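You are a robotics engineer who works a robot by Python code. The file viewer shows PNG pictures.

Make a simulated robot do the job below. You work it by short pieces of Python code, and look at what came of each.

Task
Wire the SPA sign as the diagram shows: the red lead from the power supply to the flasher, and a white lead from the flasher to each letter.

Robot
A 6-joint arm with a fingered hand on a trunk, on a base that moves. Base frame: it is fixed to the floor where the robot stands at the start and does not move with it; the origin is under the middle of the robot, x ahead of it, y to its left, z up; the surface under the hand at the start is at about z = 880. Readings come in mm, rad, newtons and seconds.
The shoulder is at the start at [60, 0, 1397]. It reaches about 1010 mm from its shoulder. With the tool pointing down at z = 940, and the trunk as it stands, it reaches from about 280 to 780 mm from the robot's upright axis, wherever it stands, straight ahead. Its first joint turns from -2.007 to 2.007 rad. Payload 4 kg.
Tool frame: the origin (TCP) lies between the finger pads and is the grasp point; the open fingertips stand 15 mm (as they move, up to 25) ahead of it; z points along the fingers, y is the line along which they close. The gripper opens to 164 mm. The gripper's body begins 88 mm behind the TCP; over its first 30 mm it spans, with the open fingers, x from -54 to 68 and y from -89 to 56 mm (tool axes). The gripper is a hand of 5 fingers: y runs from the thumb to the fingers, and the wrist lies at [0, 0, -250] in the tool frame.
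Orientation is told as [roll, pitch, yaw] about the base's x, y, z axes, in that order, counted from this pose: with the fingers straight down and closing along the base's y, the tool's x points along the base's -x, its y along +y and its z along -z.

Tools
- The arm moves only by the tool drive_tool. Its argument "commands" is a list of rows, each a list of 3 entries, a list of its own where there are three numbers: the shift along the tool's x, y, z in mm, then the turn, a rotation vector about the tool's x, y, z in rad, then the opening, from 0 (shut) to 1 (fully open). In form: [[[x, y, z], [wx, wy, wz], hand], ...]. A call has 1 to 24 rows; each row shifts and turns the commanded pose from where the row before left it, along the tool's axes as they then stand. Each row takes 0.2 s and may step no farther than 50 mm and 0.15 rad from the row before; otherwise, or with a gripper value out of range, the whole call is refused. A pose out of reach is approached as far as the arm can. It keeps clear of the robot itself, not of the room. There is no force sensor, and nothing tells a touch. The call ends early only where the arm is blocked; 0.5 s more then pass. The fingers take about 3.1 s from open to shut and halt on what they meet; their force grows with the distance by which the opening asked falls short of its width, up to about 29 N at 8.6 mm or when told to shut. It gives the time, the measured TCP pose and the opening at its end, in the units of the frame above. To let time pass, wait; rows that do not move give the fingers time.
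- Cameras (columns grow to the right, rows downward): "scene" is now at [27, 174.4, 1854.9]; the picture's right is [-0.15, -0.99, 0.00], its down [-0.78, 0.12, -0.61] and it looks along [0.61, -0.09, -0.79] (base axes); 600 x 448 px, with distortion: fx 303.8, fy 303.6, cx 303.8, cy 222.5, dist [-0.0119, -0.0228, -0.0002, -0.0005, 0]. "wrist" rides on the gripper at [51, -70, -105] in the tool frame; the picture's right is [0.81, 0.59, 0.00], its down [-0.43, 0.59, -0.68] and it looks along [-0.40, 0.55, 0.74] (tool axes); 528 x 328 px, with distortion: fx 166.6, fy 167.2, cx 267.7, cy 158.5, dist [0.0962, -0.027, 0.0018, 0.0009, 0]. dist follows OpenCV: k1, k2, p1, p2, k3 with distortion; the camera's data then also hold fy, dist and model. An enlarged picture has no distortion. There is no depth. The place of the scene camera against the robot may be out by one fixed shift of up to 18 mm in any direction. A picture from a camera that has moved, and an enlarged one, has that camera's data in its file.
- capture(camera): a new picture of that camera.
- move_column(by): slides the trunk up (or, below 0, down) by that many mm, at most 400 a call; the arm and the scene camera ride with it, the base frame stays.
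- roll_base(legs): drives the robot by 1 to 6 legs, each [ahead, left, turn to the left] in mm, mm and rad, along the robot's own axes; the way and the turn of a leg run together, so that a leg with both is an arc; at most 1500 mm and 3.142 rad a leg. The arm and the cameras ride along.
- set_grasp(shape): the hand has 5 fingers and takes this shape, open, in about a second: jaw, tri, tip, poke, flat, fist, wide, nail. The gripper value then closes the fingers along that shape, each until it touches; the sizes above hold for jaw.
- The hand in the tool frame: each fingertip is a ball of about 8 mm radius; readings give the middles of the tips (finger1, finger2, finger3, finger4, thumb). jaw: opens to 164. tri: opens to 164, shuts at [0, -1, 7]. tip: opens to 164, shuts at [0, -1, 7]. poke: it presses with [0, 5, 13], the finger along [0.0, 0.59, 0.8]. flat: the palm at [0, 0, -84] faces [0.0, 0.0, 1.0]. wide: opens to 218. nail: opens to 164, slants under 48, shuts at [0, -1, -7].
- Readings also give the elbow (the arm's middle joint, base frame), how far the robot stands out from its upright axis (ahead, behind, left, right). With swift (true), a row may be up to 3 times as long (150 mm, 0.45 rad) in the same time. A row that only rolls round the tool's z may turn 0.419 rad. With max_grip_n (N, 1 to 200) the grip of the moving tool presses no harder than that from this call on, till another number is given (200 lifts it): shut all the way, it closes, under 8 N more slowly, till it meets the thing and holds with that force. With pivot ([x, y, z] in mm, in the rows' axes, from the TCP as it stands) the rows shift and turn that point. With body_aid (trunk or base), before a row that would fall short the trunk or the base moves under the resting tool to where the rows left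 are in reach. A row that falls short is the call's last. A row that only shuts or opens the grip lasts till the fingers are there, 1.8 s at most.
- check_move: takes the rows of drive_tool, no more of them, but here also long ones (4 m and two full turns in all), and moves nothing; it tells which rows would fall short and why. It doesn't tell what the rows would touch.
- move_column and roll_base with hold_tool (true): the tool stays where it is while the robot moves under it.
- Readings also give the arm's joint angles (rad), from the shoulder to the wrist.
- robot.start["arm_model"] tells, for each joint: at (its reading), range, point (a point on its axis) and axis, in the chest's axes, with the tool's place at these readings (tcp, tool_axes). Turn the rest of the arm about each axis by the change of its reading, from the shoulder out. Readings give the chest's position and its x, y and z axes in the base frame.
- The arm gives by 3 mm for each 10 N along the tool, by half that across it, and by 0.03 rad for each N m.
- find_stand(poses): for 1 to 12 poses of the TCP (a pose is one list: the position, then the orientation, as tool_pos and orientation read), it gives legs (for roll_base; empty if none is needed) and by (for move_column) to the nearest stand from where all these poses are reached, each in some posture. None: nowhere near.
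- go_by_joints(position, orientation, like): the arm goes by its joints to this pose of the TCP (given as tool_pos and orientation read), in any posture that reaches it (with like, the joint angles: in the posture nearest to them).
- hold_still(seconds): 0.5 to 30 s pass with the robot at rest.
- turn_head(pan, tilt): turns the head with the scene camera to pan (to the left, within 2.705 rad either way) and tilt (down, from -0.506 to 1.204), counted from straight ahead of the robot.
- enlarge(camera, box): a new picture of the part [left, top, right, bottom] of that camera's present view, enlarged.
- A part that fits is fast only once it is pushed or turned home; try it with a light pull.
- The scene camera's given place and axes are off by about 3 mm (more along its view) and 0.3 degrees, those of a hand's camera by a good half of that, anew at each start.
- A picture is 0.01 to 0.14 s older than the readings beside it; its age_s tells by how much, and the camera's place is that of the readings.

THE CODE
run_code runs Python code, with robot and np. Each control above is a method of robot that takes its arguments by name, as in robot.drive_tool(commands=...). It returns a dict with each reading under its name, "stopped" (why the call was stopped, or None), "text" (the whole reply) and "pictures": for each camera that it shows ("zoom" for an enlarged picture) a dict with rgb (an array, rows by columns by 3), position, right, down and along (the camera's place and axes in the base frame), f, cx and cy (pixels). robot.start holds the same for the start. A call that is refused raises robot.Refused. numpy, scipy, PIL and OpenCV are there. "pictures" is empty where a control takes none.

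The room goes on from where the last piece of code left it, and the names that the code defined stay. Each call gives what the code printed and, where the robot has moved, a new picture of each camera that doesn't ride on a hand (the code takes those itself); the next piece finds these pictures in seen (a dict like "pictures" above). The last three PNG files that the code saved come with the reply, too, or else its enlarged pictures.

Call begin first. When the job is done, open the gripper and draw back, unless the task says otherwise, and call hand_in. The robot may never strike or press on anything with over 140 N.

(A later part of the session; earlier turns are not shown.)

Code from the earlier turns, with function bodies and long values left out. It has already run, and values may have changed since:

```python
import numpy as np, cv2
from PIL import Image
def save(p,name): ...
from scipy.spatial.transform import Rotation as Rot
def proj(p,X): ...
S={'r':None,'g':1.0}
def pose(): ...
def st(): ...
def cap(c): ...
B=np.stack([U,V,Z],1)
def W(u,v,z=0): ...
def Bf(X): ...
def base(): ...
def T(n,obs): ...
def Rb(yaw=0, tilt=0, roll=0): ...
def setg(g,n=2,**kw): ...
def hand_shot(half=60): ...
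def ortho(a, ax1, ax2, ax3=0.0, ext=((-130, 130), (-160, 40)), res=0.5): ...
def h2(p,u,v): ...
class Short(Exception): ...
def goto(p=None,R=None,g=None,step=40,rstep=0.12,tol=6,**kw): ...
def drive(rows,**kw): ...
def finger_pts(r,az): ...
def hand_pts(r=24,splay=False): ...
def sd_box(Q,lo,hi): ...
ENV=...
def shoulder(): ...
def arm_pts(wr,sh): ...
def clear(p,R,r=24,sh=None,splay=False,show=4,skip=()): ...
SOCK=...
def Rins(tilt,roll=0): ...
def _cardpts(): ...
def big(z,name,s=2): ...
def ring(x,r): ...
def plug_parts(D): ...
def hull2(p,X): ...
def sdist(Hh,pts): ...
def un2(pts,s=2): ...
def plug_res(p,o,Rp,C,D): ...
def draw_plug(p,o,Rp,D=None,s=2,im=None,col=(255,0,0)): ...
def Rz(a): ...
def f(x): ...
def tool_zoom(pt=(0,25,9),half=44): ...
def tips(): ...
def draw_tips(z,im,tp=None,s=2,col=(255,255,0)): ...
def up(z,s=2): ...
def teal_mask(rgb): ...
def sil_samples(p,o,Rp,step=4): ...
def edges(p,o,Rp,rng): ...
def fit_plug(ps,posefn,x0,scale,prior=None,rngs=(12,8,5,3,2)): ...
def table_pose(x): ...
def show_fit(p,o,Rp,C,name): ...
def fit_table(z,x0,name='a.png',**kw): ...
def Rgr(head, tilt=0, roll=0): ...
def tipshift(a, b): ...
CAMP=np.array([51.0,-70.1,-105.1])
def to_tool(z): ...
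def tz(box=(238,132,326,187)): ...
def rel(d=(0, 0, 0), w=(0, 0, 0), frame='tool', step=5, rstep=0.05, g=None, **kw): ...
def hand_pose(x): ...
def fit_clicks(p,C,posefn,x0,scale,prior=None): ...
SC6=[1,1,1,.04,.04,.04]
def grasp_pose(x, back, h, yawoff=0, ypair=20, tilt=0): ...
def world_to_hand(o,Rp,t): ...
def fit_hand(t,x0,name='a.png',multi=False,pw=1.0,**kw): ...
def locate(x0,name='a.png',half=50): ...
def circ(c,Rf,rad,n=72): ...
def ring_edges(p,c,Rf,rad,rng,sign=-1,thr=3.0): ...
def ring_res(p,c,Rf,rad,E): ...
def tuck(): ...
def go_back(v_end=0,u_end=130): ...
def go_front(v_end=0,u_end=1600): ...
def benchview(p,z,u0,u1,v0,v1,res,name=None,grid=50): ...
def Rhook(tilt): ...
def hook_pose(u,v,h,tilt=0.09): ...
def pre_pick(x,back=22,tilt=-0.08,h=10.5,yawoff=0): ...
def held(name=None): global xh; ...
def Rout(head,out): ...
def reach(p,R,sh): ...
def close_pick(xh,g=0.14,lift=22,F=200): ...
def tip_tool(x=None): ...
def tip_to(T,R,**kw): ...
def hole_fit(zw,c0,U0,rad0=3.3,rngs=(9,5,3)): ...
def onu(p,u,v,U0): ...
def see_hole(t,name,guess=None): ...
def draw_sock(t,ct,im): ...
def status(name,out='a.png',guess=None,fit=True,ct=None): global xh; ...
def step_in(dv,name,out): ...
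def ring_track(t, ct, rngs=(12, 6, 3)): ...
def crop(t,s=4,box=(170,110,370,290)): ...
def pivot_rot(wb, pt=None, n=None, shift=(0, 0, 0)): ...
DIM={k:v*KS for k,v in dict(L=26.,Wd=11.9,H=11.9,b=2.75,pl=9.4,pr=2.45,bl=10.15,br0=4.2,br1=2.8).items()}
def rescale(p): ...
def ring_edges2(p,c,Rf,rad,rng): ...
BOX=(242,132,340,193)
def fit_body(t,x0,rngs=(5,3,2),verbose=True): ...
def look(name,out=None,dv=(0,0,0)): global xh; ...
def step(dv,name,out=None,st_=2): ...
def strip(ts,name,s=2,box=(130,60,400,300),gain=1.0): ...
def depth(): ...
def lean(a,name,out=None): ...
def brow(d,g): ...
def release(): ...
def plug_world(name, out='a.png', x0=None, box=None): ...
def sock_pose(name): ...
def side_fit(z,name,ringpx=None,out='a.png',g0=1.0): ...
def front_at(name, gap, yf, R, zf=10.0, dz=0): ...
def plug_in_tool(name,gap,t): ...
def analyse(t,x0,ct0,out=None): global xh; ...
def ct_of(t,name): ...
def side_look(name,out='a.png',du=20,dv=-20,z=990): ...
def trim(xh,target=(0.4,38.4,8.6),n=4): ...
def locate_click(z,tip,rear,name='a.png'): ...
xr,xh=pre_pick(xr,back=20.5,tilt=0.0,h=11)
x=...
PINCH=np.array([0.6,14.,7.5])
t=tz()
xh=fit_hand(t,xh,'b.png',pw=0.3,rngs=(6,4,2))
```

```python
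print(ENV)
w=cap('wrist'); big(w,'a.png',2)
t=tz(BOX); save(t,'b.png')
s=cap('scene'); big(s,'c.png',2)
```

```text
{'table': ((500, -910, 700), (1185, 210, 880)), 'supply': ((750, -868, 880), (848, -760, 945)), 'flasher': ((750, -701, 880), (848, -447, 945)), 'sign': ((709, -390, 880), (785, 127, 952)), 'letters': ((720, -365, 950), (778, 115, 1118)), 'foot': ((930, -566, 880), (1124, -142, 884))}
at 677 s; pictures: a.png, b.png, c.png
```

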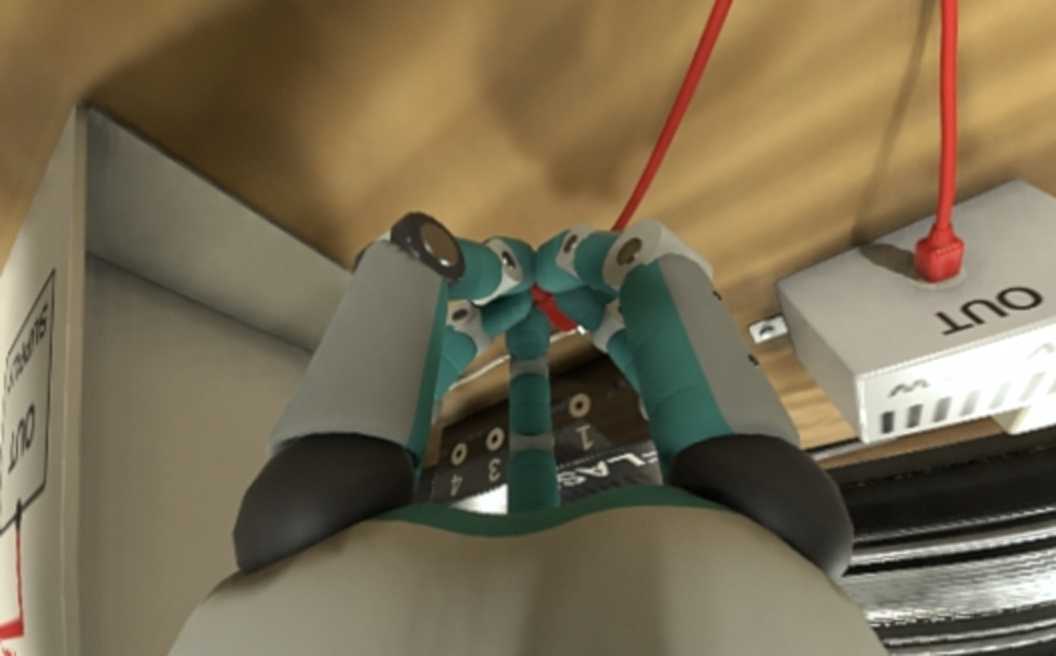

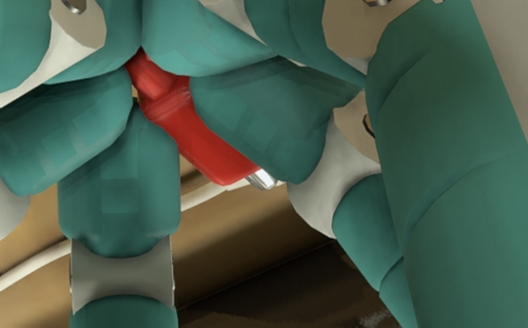

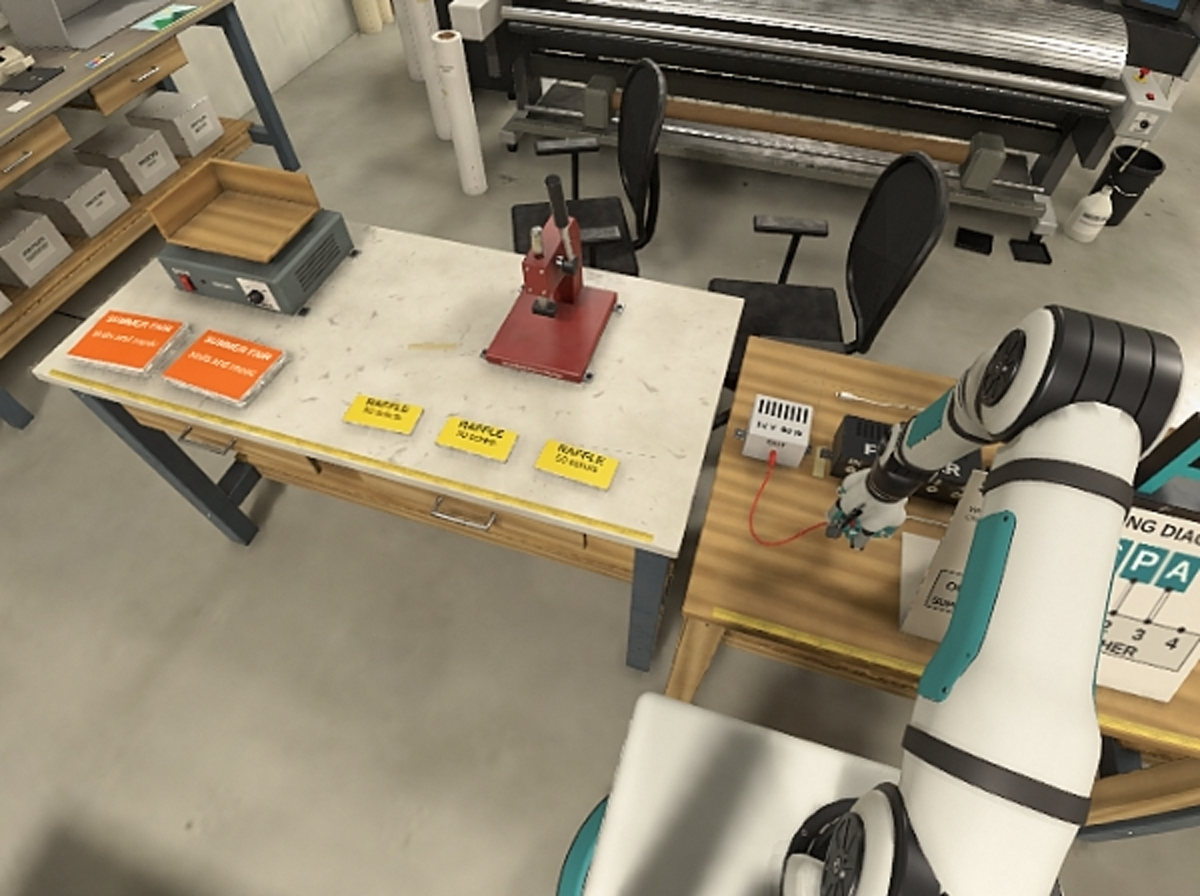

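```python
SOCK['IN']=(847.6,-675,915)
R=Rins(0.05)
T=np.array(SOCK['IN'])+[24,0,0]
p=W(*T)-R@tip_tool(); print(Bf(p),clear(Bf(p),R,22,shoulder()))
goto(p+[0,0,8],R,step=12); goto(p,R,step=4)
tips()
w=cap('wrist'); big(w,'a.png',2)
t=tz(BOX); xh=fit_body(t,xh)
Image.fromarray(draw_sock(t,ct_of(t,'IN'),draw_plug(t,*hand_pose(xh),col=(0,0,255)))).save('b.png')
```

```text
[ 913.637 -675.368  927.01 ] [('flasher', 'f3', 21.7), ('table', 'th', 30.4), ('supply', 'f2', 54.1), ('card', 'wrist', 70.6)]
w 22.6 tips [[10.2, -4.5, 3.2], [11.5, 10.0, 4.1], [-11.8, 10.6, 4.1], [-8.8, -2.7, 2.5], [-0.8, -13.4, 2.4]] tcp [ 914.4 -674.8  927. ]
body [ 1.055 29.444 10.036 -0.002  0.154  0.016] tip [ 1.07  38.555 11.453] {'body': 22, 'boot': 1} 0.17
at 679 s; pictures: scene, a.png, b.png
```

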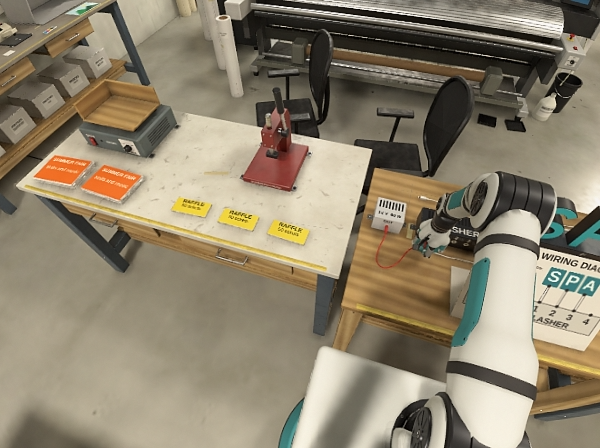

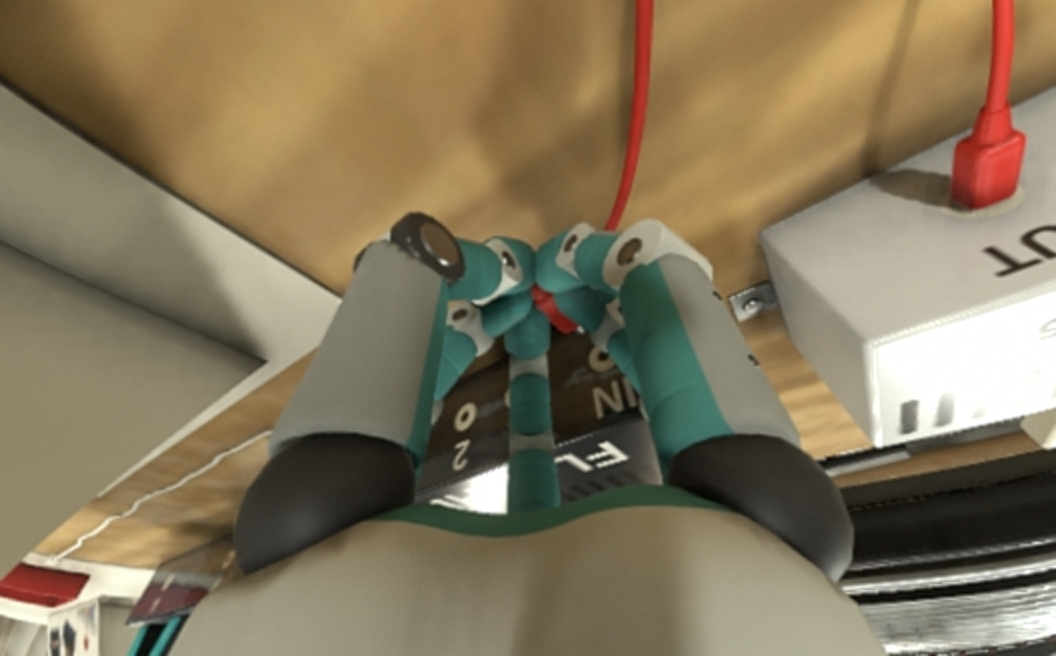

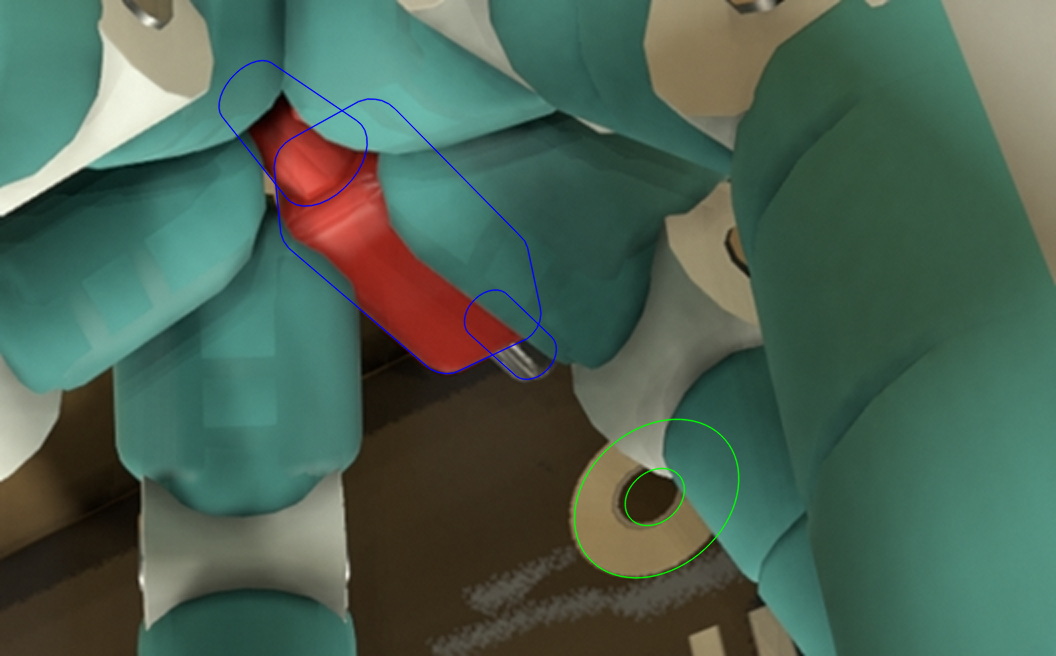

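```python
print(CAMP)
ct,n,e,y=see_hole(t,'IN',(847.6,-674.5,914.5)); print(y,n,e)
def wire(t,x,im,s,box,col):
    o,Rp=hand_pose(x); L,Wd,H,b=DIM['L'],DIM['Wd'],DIM['H'],DIM['b']
    segs=[]
    def poly(P,closed=True):
        Q=(proj(t,o+np.array(P)@Rp.T)-box[:2]+0.5)*s-0.5; cv2.polylines(im,[np.round(Q*16).astype(np.int32)],closed,col,1,cv2.LINE_AA,4)
    a=np.linspace(0,2*np.pi,30)
    for xx,r in ((-L,DIM['br0']),(-L-DIM['bl'],DIM['br1']),(0,DIM['pr']),(DIM['pl']-DIM['pr'],DIM['pr'])): poly(np.stack([a*0+xx,r*np.cos(a),r*np.sin(a)],1))
    for zz in (-H/2,): poly([[-b,Wd/2-b,zz],[-b,-Wd/2+b,zz],[-L+b,-Wd/2+b,zz],[-L+b,Wd/2-b,zz]])
    for k,X in plug_parts(DIM).items():
        Hh=(hull2(t,o+X@Rp.T)-box[:2]+0.5)*s-0.5; cv2.polylines(im,[np.round(Hh*16).astype(np.int32)],True,col,1,cv2.LINE_AA,4)
    return im
box=np.array([100,20,300,200])
im0=crop(t,5,box); 
Image.fromarray(im0).save('a.png')
Image.fromarray(wire(t,[-0.519,32.219,13.085,-0.016,0.11,-0.026],im0.copy(),5,box,(0,0,255))).save('b.png')
```

```text
[  51.   -70.1 -105.1]
[-674.328  914.429    3.228] 56 0.12859911208454594
at 679 s; pictures: a.png, b.png
```

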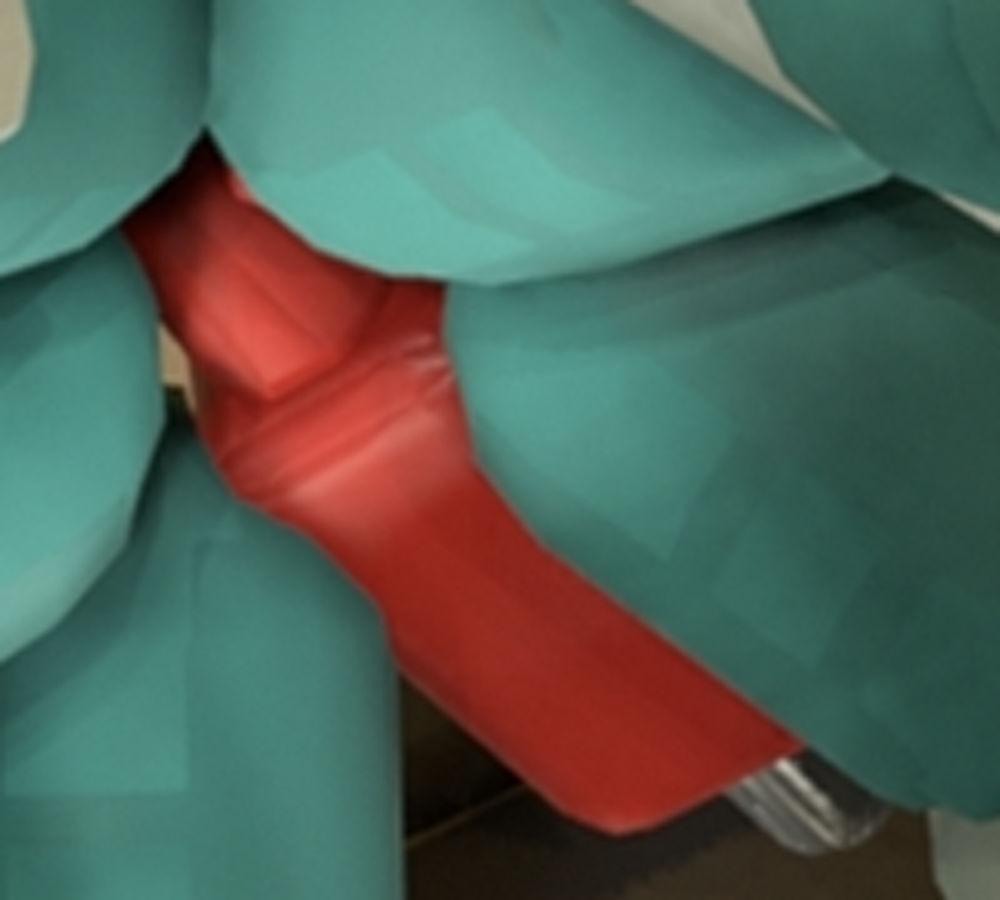

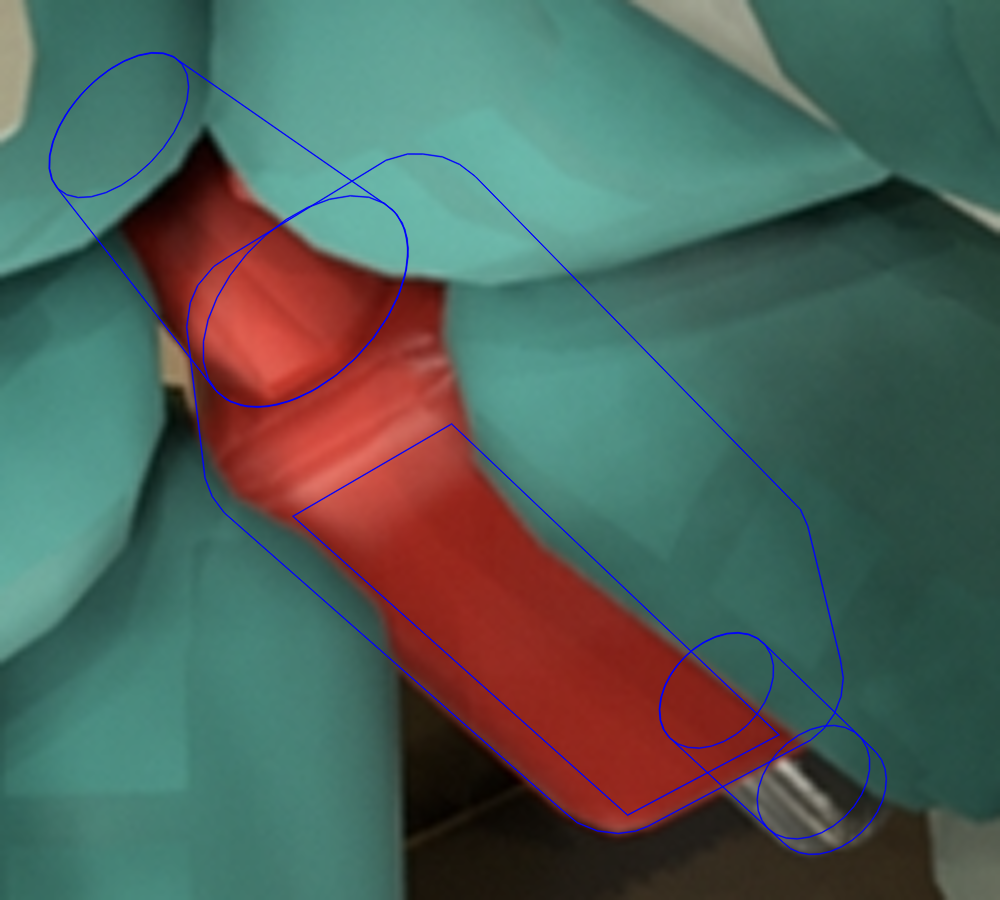

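```python
SOCK['IN']=(847.6,-674.3,914.4)
xh=np.array([-0.519,32.219,13.085,-0.016,0.11,-0.026]); PINCH=np.array([-0.6,14,10.7])
R=Rins(0.13)
tip_to(np.array(SOCK['IN'])+[10,0,0],R,step=5)
t=tz(BOX); ct,n,e,y=see_hole(t,'IN'); print(y,n,e); print('hole-tip',B.T@t['tool'][1]@(ct-tip_tool()))
d=B.T@t['tool'][1]@(ct-tip_tool())
rel(d+[4,0,0],frame='bench',step=2)
t=tz(BOX); ct,n,e,y=see_hole(t,'IN'); print(y,n,e); print('hole-tip',B.T@t['tool'][1]@(ct-tip_tool()))
S['ct']=ct;S['t']=t
Image.fromarray(draw_sock(t,ct,draw_plug(t,*hand_pose(xh),col=(0,0,255)))).save('a.png'); Image.fromarray(crop(t,5,(150,60,350,240))).save('b.png')
p,Rr=pose(); print(clear(Bf(p),Rr,22,shoulder()))
```

```text
[-674.416  914.103    3.225] 46 0.04339065667804347
hole-tip [-10.524   0.933   0.842]
[-673.123  914.973    2.021] 58 0.627259905694354
hole-tip [-3.208  0.232  0.78 ]
[('flasher', 'f2', 4.3), ('table', 'th', 25.7), ('supply', 'f2', 50.0), ('card', 'wrist', 69.0)]
at 681 s; pictures: scene, a.png, b.png
```

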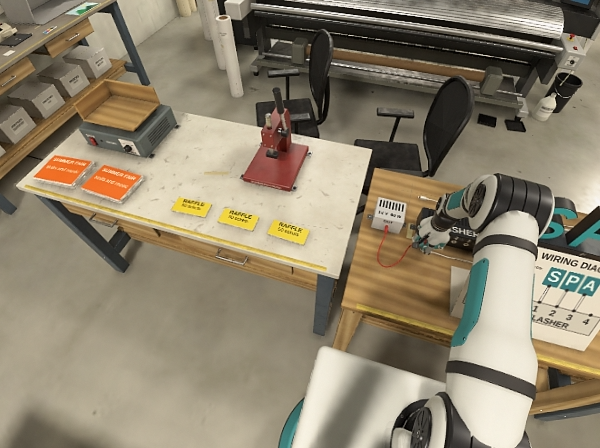

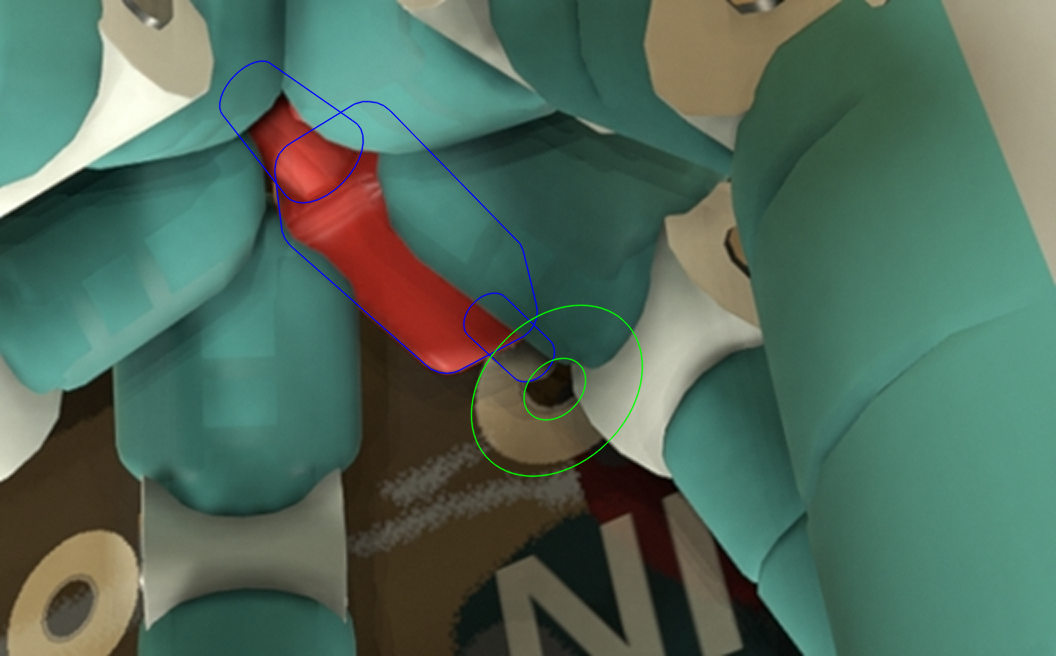

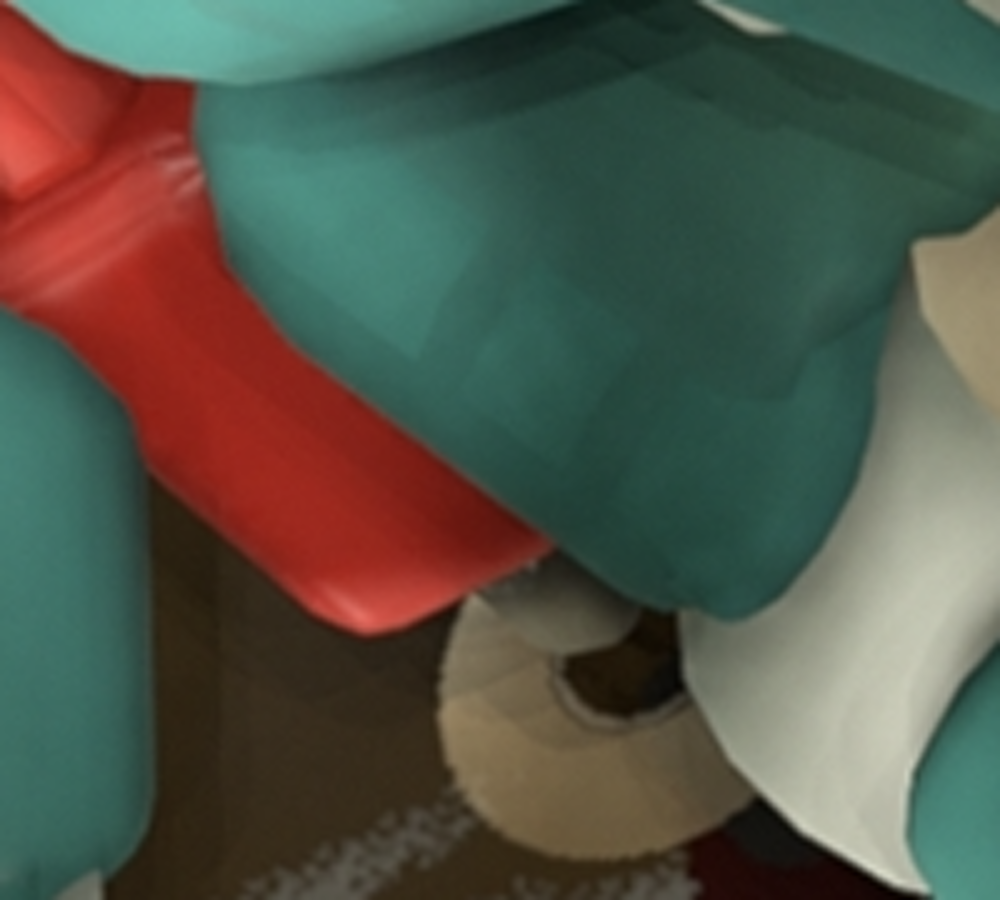

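```python
SOCK['IN']=(847.6,-674.4,914.2)
ct=ct_of(t,'IN'); ct,n,e=ring_track(t,ct); S['ct']=ct; print(n,e,'hole-tip',B.T@t['tool'][1]@(ct-tip_tool()))
ts=[t]
def step2(dv,name):
    rel(dv,frame='bench',step=2); t=tz(BOX); ct=S['ct']-(t['tool'][1].T@B)@np.array(dv,float); ct,n,e=ring_track(t,ct); S['ct']=ct; S['t']=t
    print(n,round(e,2),'hole-tip',(B.T@t['tool'][1]@(ct-tip_tool())).round(2),'by world',(np.array(SOCK[name])-Bf(t['tool'][0]+t['tool'][1]@tip_tool())).round(2)); ts.append(t); return t
t=step2((-1.5,-0.8,0),'IN')
t=step2((-2,0,0),'IN')
t=step2((-2,0,0),'IN')
strip(ts,'a.png',s=2,box=(120,40,370,270),gain=1.3)
Image.fromarray(draw_sock(t,S['ct'],draw_plug(t,*hand_pose(xh),col=(0,0,255)))).save('b.png')
```

```text
30 0.22425168685944127 hole-tip [-2.867 -0.645  0.007]
30 0.24 hole-tip [-2.36  0.12  0.01] by world [-1.7   0.4  -0.32]
26 0.22 hole-tip [-0.25  0.06  0.  ] by world [ 0.05  0.6  -0.46]
26 0.22 hole-tip [1.32 0.13 0.  ] by world [ 1.81  0.85 -0.04]
at 683 s; pictures: scene, a.png, b.png
```

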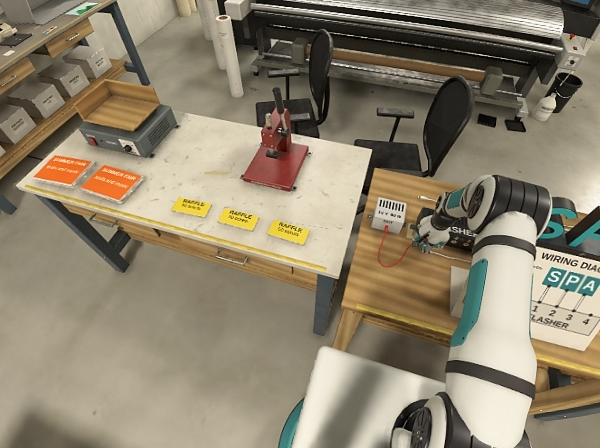

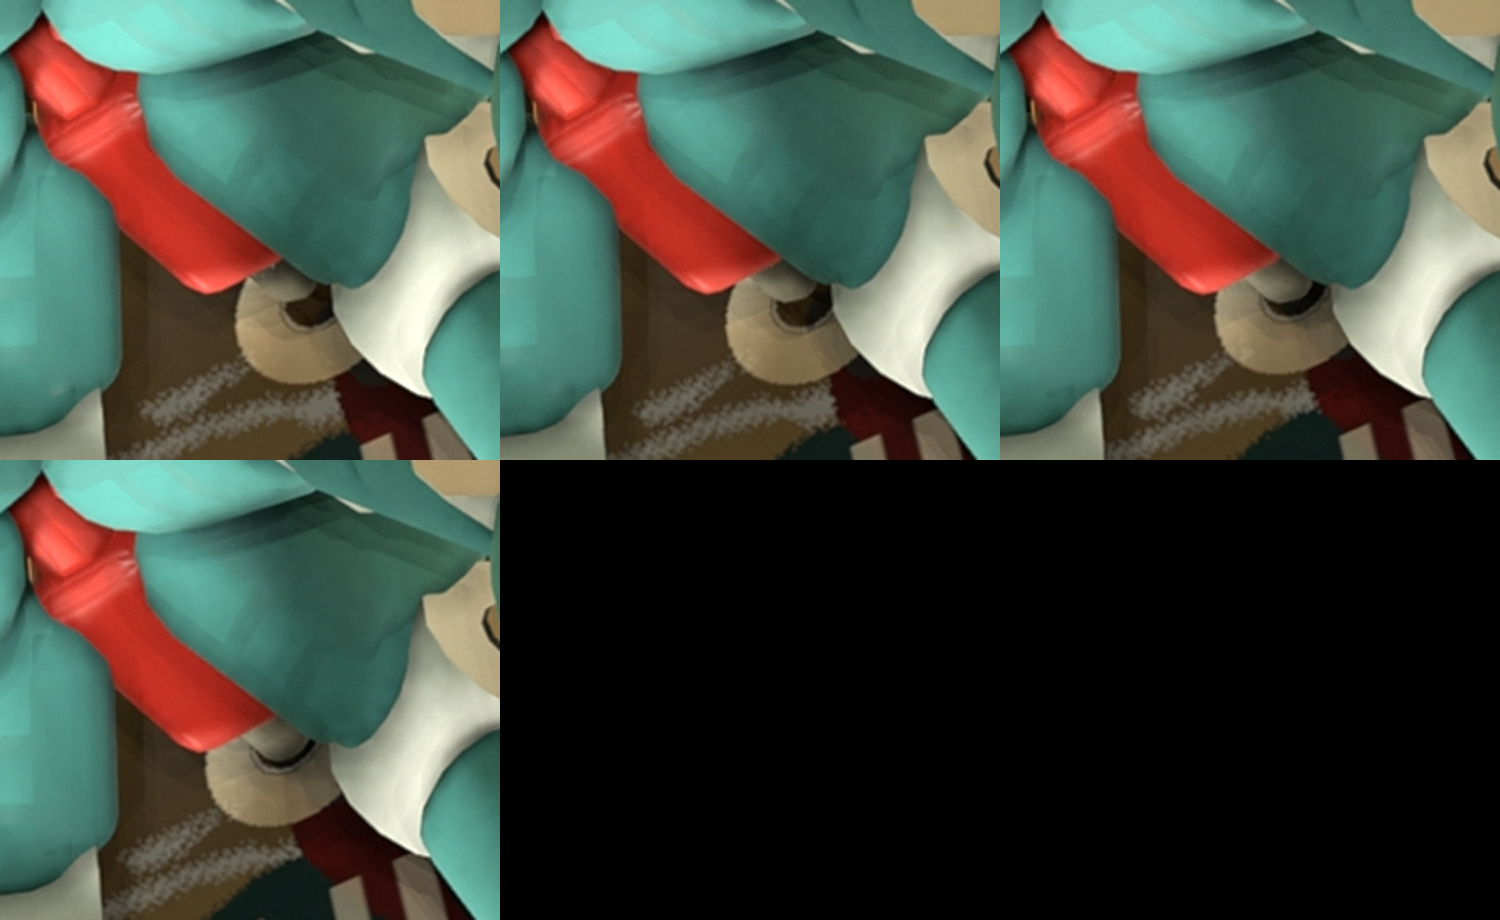

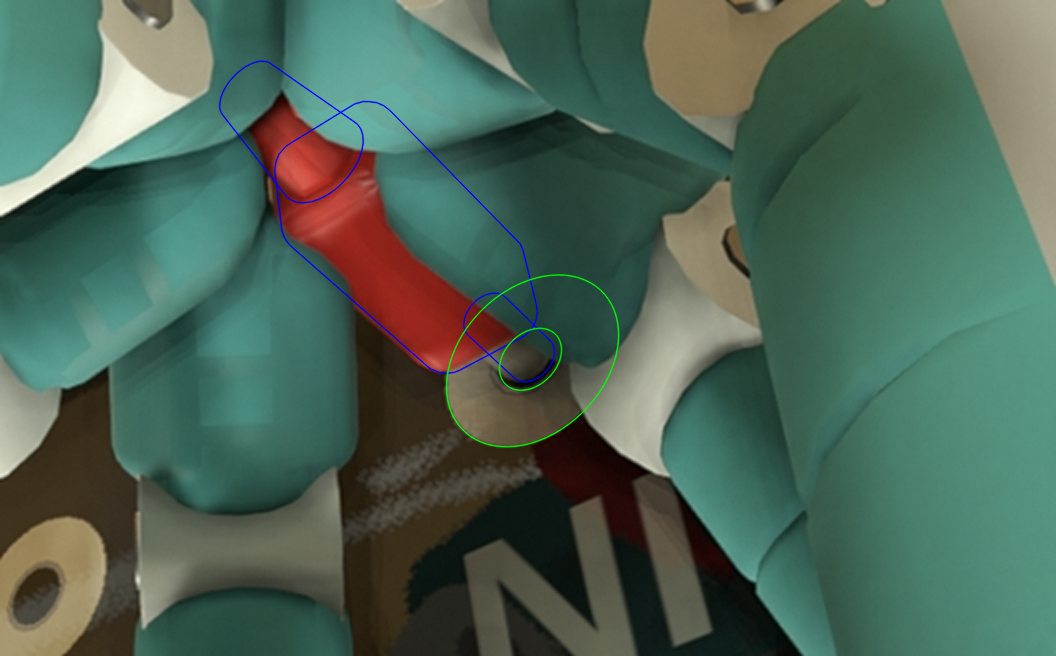

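```python
ts=[t]
def lean2(a,push,name,pt=None):
    pt=PINCH.copy() if pt is None else np.array(pt,float); Rq=B.T@pose()[1]; w=Rq.T@np.array([0,a,0.])
    pivot_rot([0,a,0],pt=pt,shift=(-push,0,0)); Rm=Rot.from_rotvec(-w).as_matrix(); ct=pt+Rm@(S['ct']-Rq.T@np.array([-push*0.7,0,0])-pt)
    t=tz(BOX); ct,n,e=ring_track(t,ct); S['ct']=ct; S['t']=t; ts.append(t)
    Rq=B.T@t['tool'][1]
    print(n,round(e,2),'ct',ct.round(1),'tcp',Bf(t['tool'][0]).round(1),'tilt',round(float(Rq[2,1]),3)); return t
t=step2((-1.5,0,0),'IN'); tips()
t=lean2(0.05,1.5,'IN',pt=(0,25,12))
t=lean2(0.05,1.5,'IN',pt=(0,25,12))
t=step2((-2,0,0),'IN'); tips()
strip(ts,'a.png',s=2,box=(120,40,370,270),gain=1.3)
Image.fromarray(draw_sock(t,S['ct'],draw_plug(t,*hand_pose(xh),col=(0,0,255)))).save('b.png')
```

```text
24 0.06 hole-tip [ 1.97 -0.21  0.  ] by world [2.31 1.16 0.26]
w 22.5 tips [[10.6, -4.9, 3.0], [10.9, 9.6, 3.5], [-12.3, 9.1, 4.0], [-9.2, -4.4, 2.1], [-0.8, -13.4, 2.4]] tcp [ 889.2 -674.6  923.3]
25 0.22 ct [-1.1 39.  14.5] tcp [ 886.5 -675.8  923.4] tilt 0.174
20 0.18 ct [-0.9 37.7 15. ] tcp [ 886.5 -674.9  922. ] tilt 0.217
19 0.18 hole-tip [ 3.59  1.02 -1.62] by world [ 5.51  0.94 -1.14]
w 22.2 tips [[10.6, -4.9, 3.0], [10.9, 9.6, 3.5], [-11.5, 8.2, 3.6], [-8.6, -5.8, 2.5], [-0.8, -13.4, 2.4]] tcp [ 885.7 -676.2  921.6]
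at 686 s; pictures: scene, a.png, b.png
```

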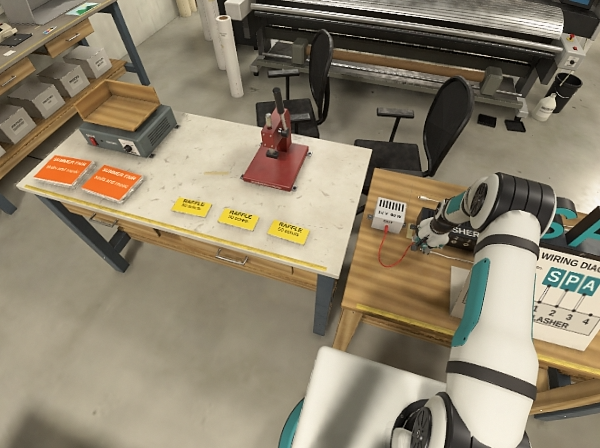

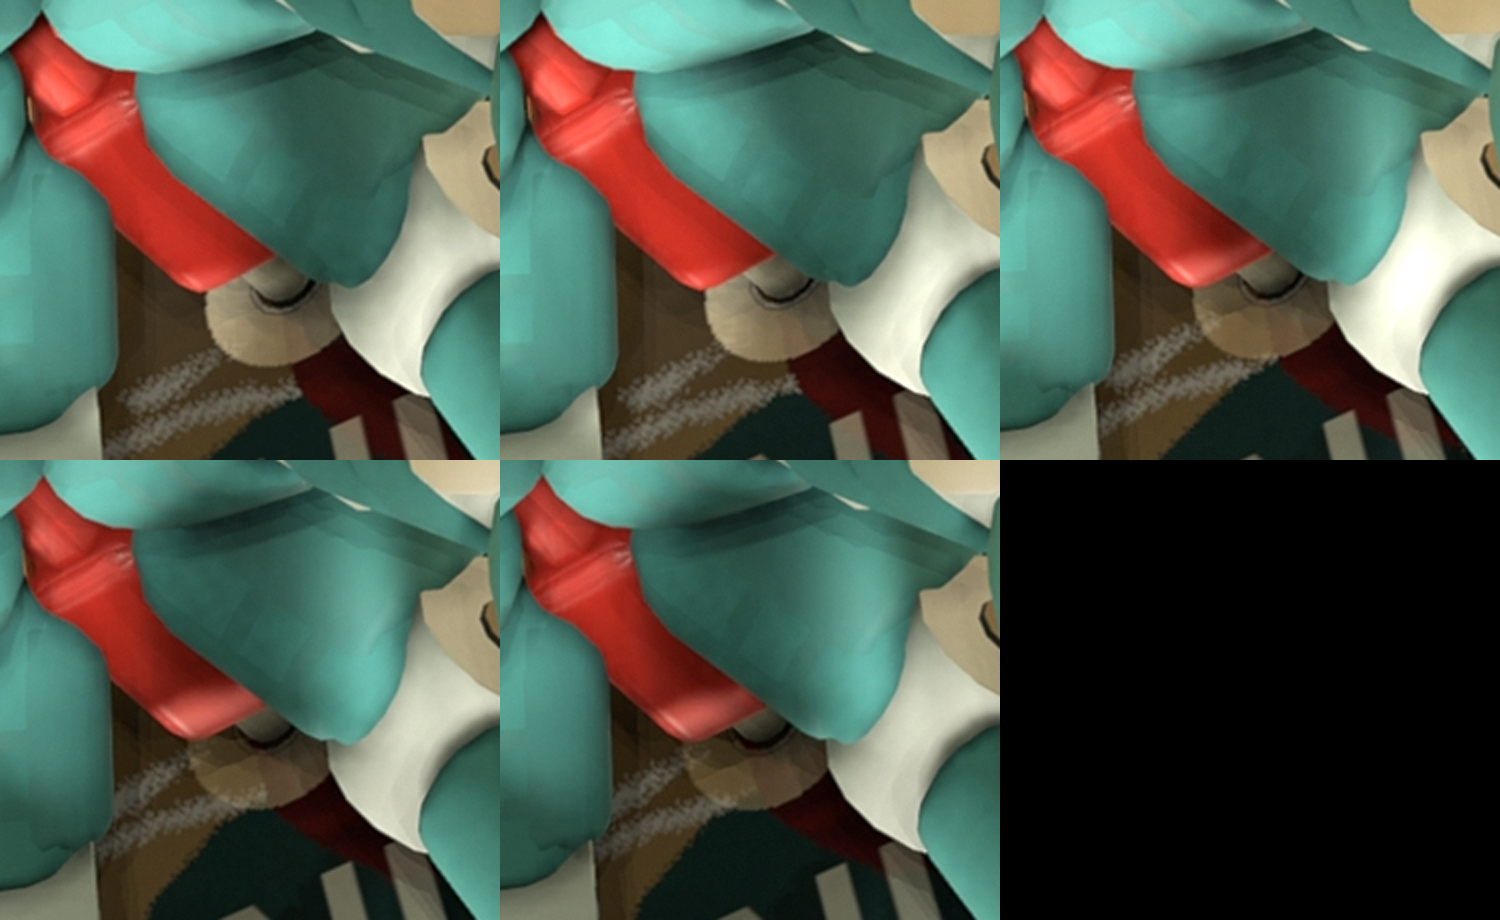

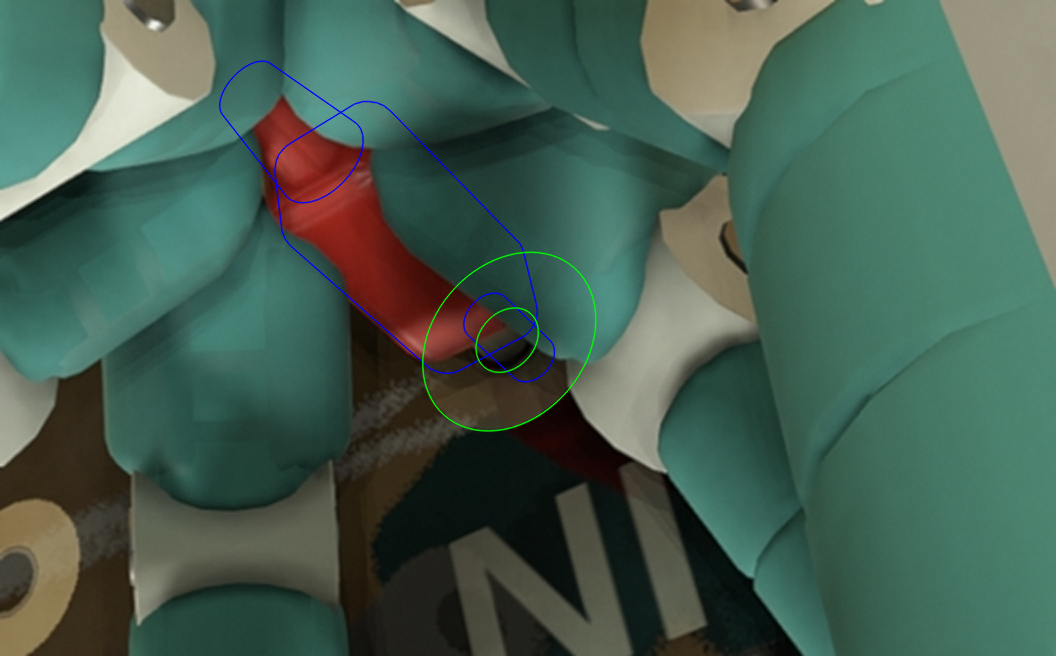

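```python
PINCH=np.array([-0.6,12.5,10.7])
def fitnow(out=None):
    global xh
    t=S['t']; xh=fit_body(t,xh,rngs=(8,5,3,2)); Rq=B.T@t['tool'][1]; a=Rq@hand_pose(xh)[1][:,0]; print('  up',round(float(a[2]),3),'side',round(float(a[1]),3)); g=depth()
    if out: Image.fromarray(draw_sock(t,S['ct'],draw_plug(t,*hand_pose(xh),col=(0,0,255)))).save(out)
    return g
xh=xh+[0,-2,0,0,0,0]; fitnow('c.png')
ts=[S['t']]
t=lean2(0.05,0,'IN'); tips(); fitnow()
t=lean2(0.05,0,'IN'); tips(); fitnow('b.png')
strip(ts,'a.png',s=2,box=(120,40,370,270),gain=1.3)
```

```text
body [-1.564 31.29  14.469  0.038  0.204  0.032] tip [-1.903 40.314 16.336] {'body': 22, 'boot': 1} 0.1
  up 0.012 side 0.036
  GAP face-to-socket 7.33 miss 0.01
15 0.22 ct [-1.5 37.3 17. ] tcp [ 884.4 -675.9  919.4] tilt 0.264
w 22.2 tips [[10.6, -4.9, 3.0], [10.9, 9.6, 3.5], [-11.5, 8.2, 3.6], [-8.6, -5.8, 2.5], [-0.8, -13.4, 2.4]] tcp [ 885.5 -676.2  921.3]
body [-0.644 29.856 14.295  0.009  0.202  0.045] tip [-0.727 38.89  16.142] {'body': 19} 0.16
  up 0.066 side 0.015
  GAP face-to-socket 6.22 miss 0.12
13 0.13 ct [-0.9 35.6 16.6] tcp [ 884.6 -676.2  920.4] tilt 0.312
w 22.2 tips [[10.6, -4.9, 3.0], [10.9, 9.6, 3.5], [-11.5, 8.2, 3.6], [-8.6, -5.8, 2.5], [-0.8, -13.4, 2.4]] tcp [ 885.7 -675.4  920.2]
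body [-1.397 30.434 16.474  0.051  0.308  0.026] tip [-1.844 39.212 19.265] {'body': 22} 0.1
  up 0.009 side 0.052
  GAP face-to-socket 7.27 miss 0.02
at 688 s; pictures: scene, c.png, b.png, a.png
```

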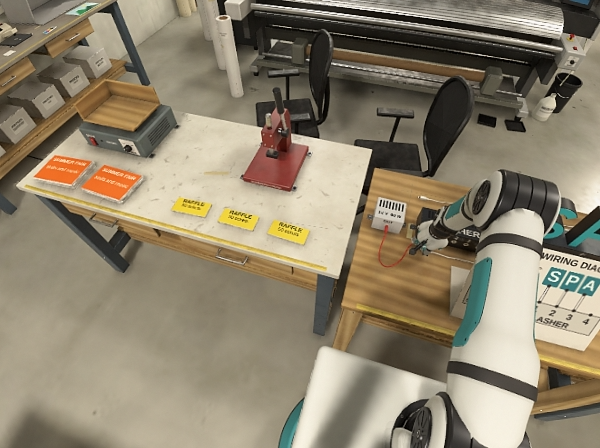

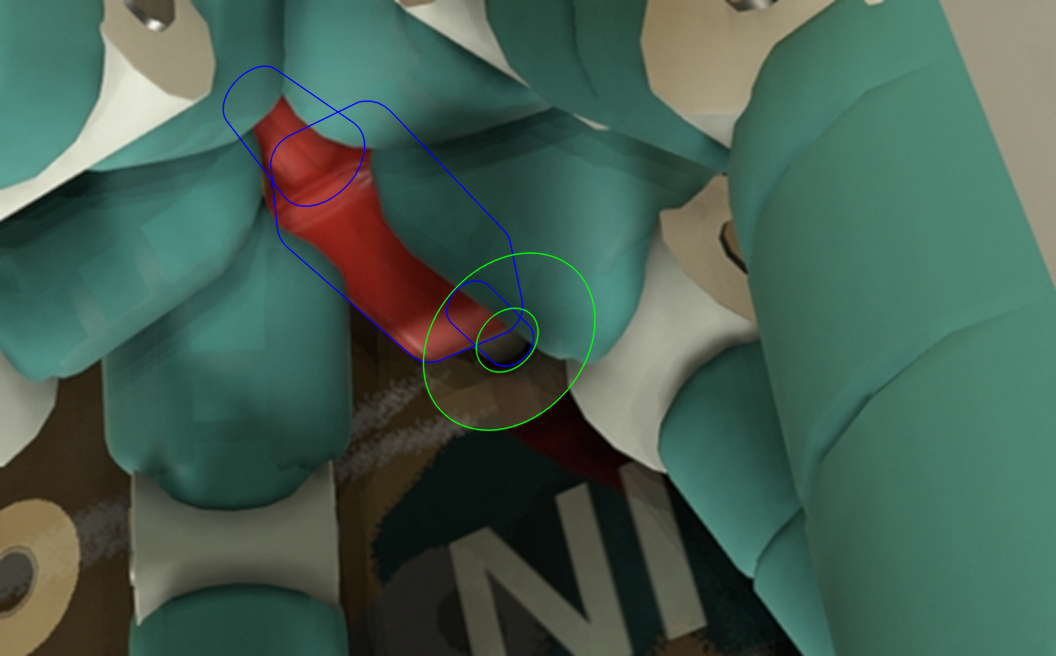

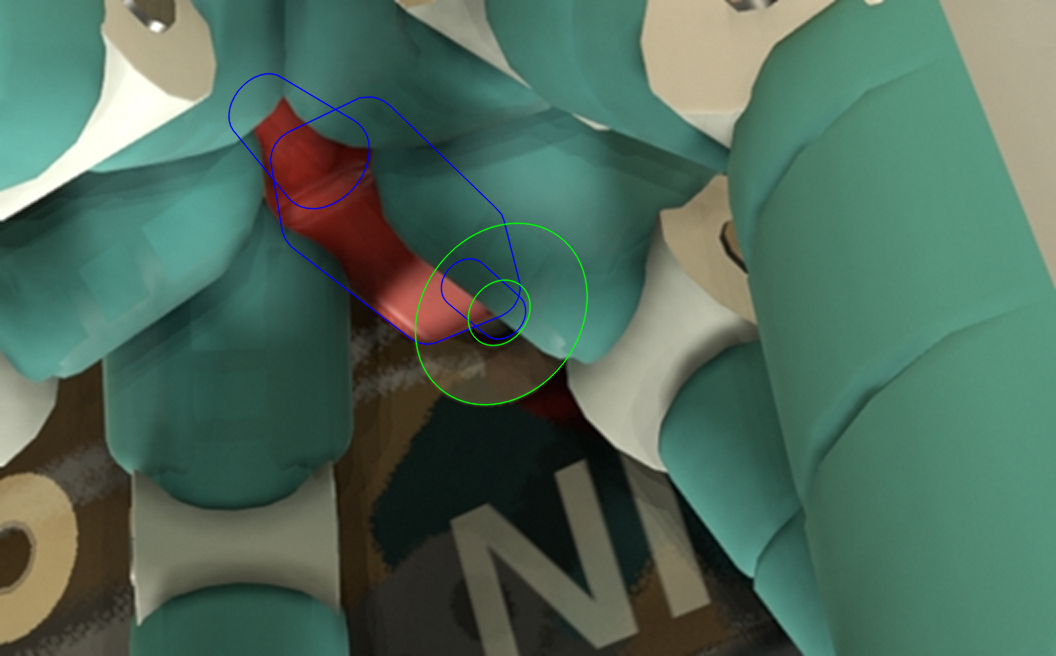

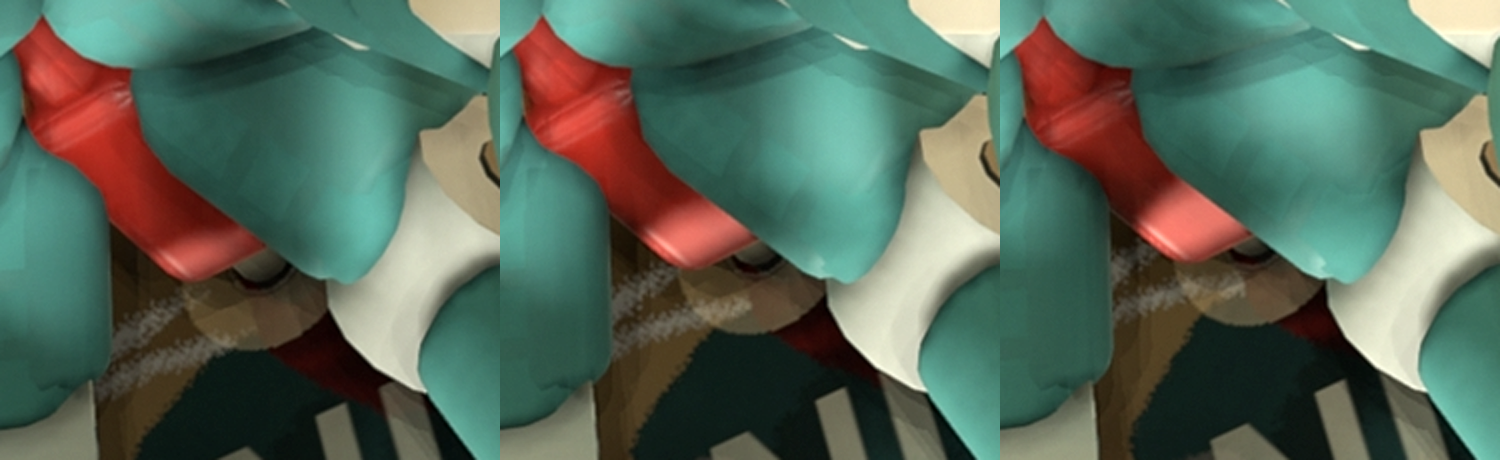

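```python
ts=[S['t']]
for i in range(2):
    t=step2((-2,0,0),'IN'); tips(); fitnow('b.png')
strip(ts,'a.png',s=2,box=(120,40,370,270),gain=1.5)
```

```text
16 0.13 hole-tip [ 1.44  0.68 -0.01] by world [6.72 0.21 0.33]
w 22.2 tips [[10.6, -4.9, 3.0], [10.9, 9.6, 3.5], [-11.5, 8.2, 3.6], [-8.6, -5.8, 2.5], [-0.8, -13.4, 2.4]] tcp [ 885.3 -675.7  919.8]
body [-1.049 29.516 15.128  0.029  0.254  0.034] tip [-1.307 38.438 17.446] {'body': 20} 0.13
  up 0.062 side 0.032
  GAP face-to-socket 6.57 miss 0.39
15 0.25 hole-tip [2.38 0.77 0.02] by world [ 5.38 -0.05  0.64]
w 22.0 tips [[10.6, -4.9, 3.0], [10.9, 7.9, 4.0], [-11.8, 7.4, 3.2], [-8.7, -6.1, 2.8], [-0.8, -13.4, 2.4]] tcp [ 884.  -676.   918.8]
body [-1.181 29.041 14.29   0.031  0.217  0.039] tip [-1.456 38.041 16.278] {'body': 19} 0.1
  up 0.097 side 0.032
  GAP face-to-socket 6.27 miss 0.24
at 689 s; pictures: scene, b.png, a.png
```

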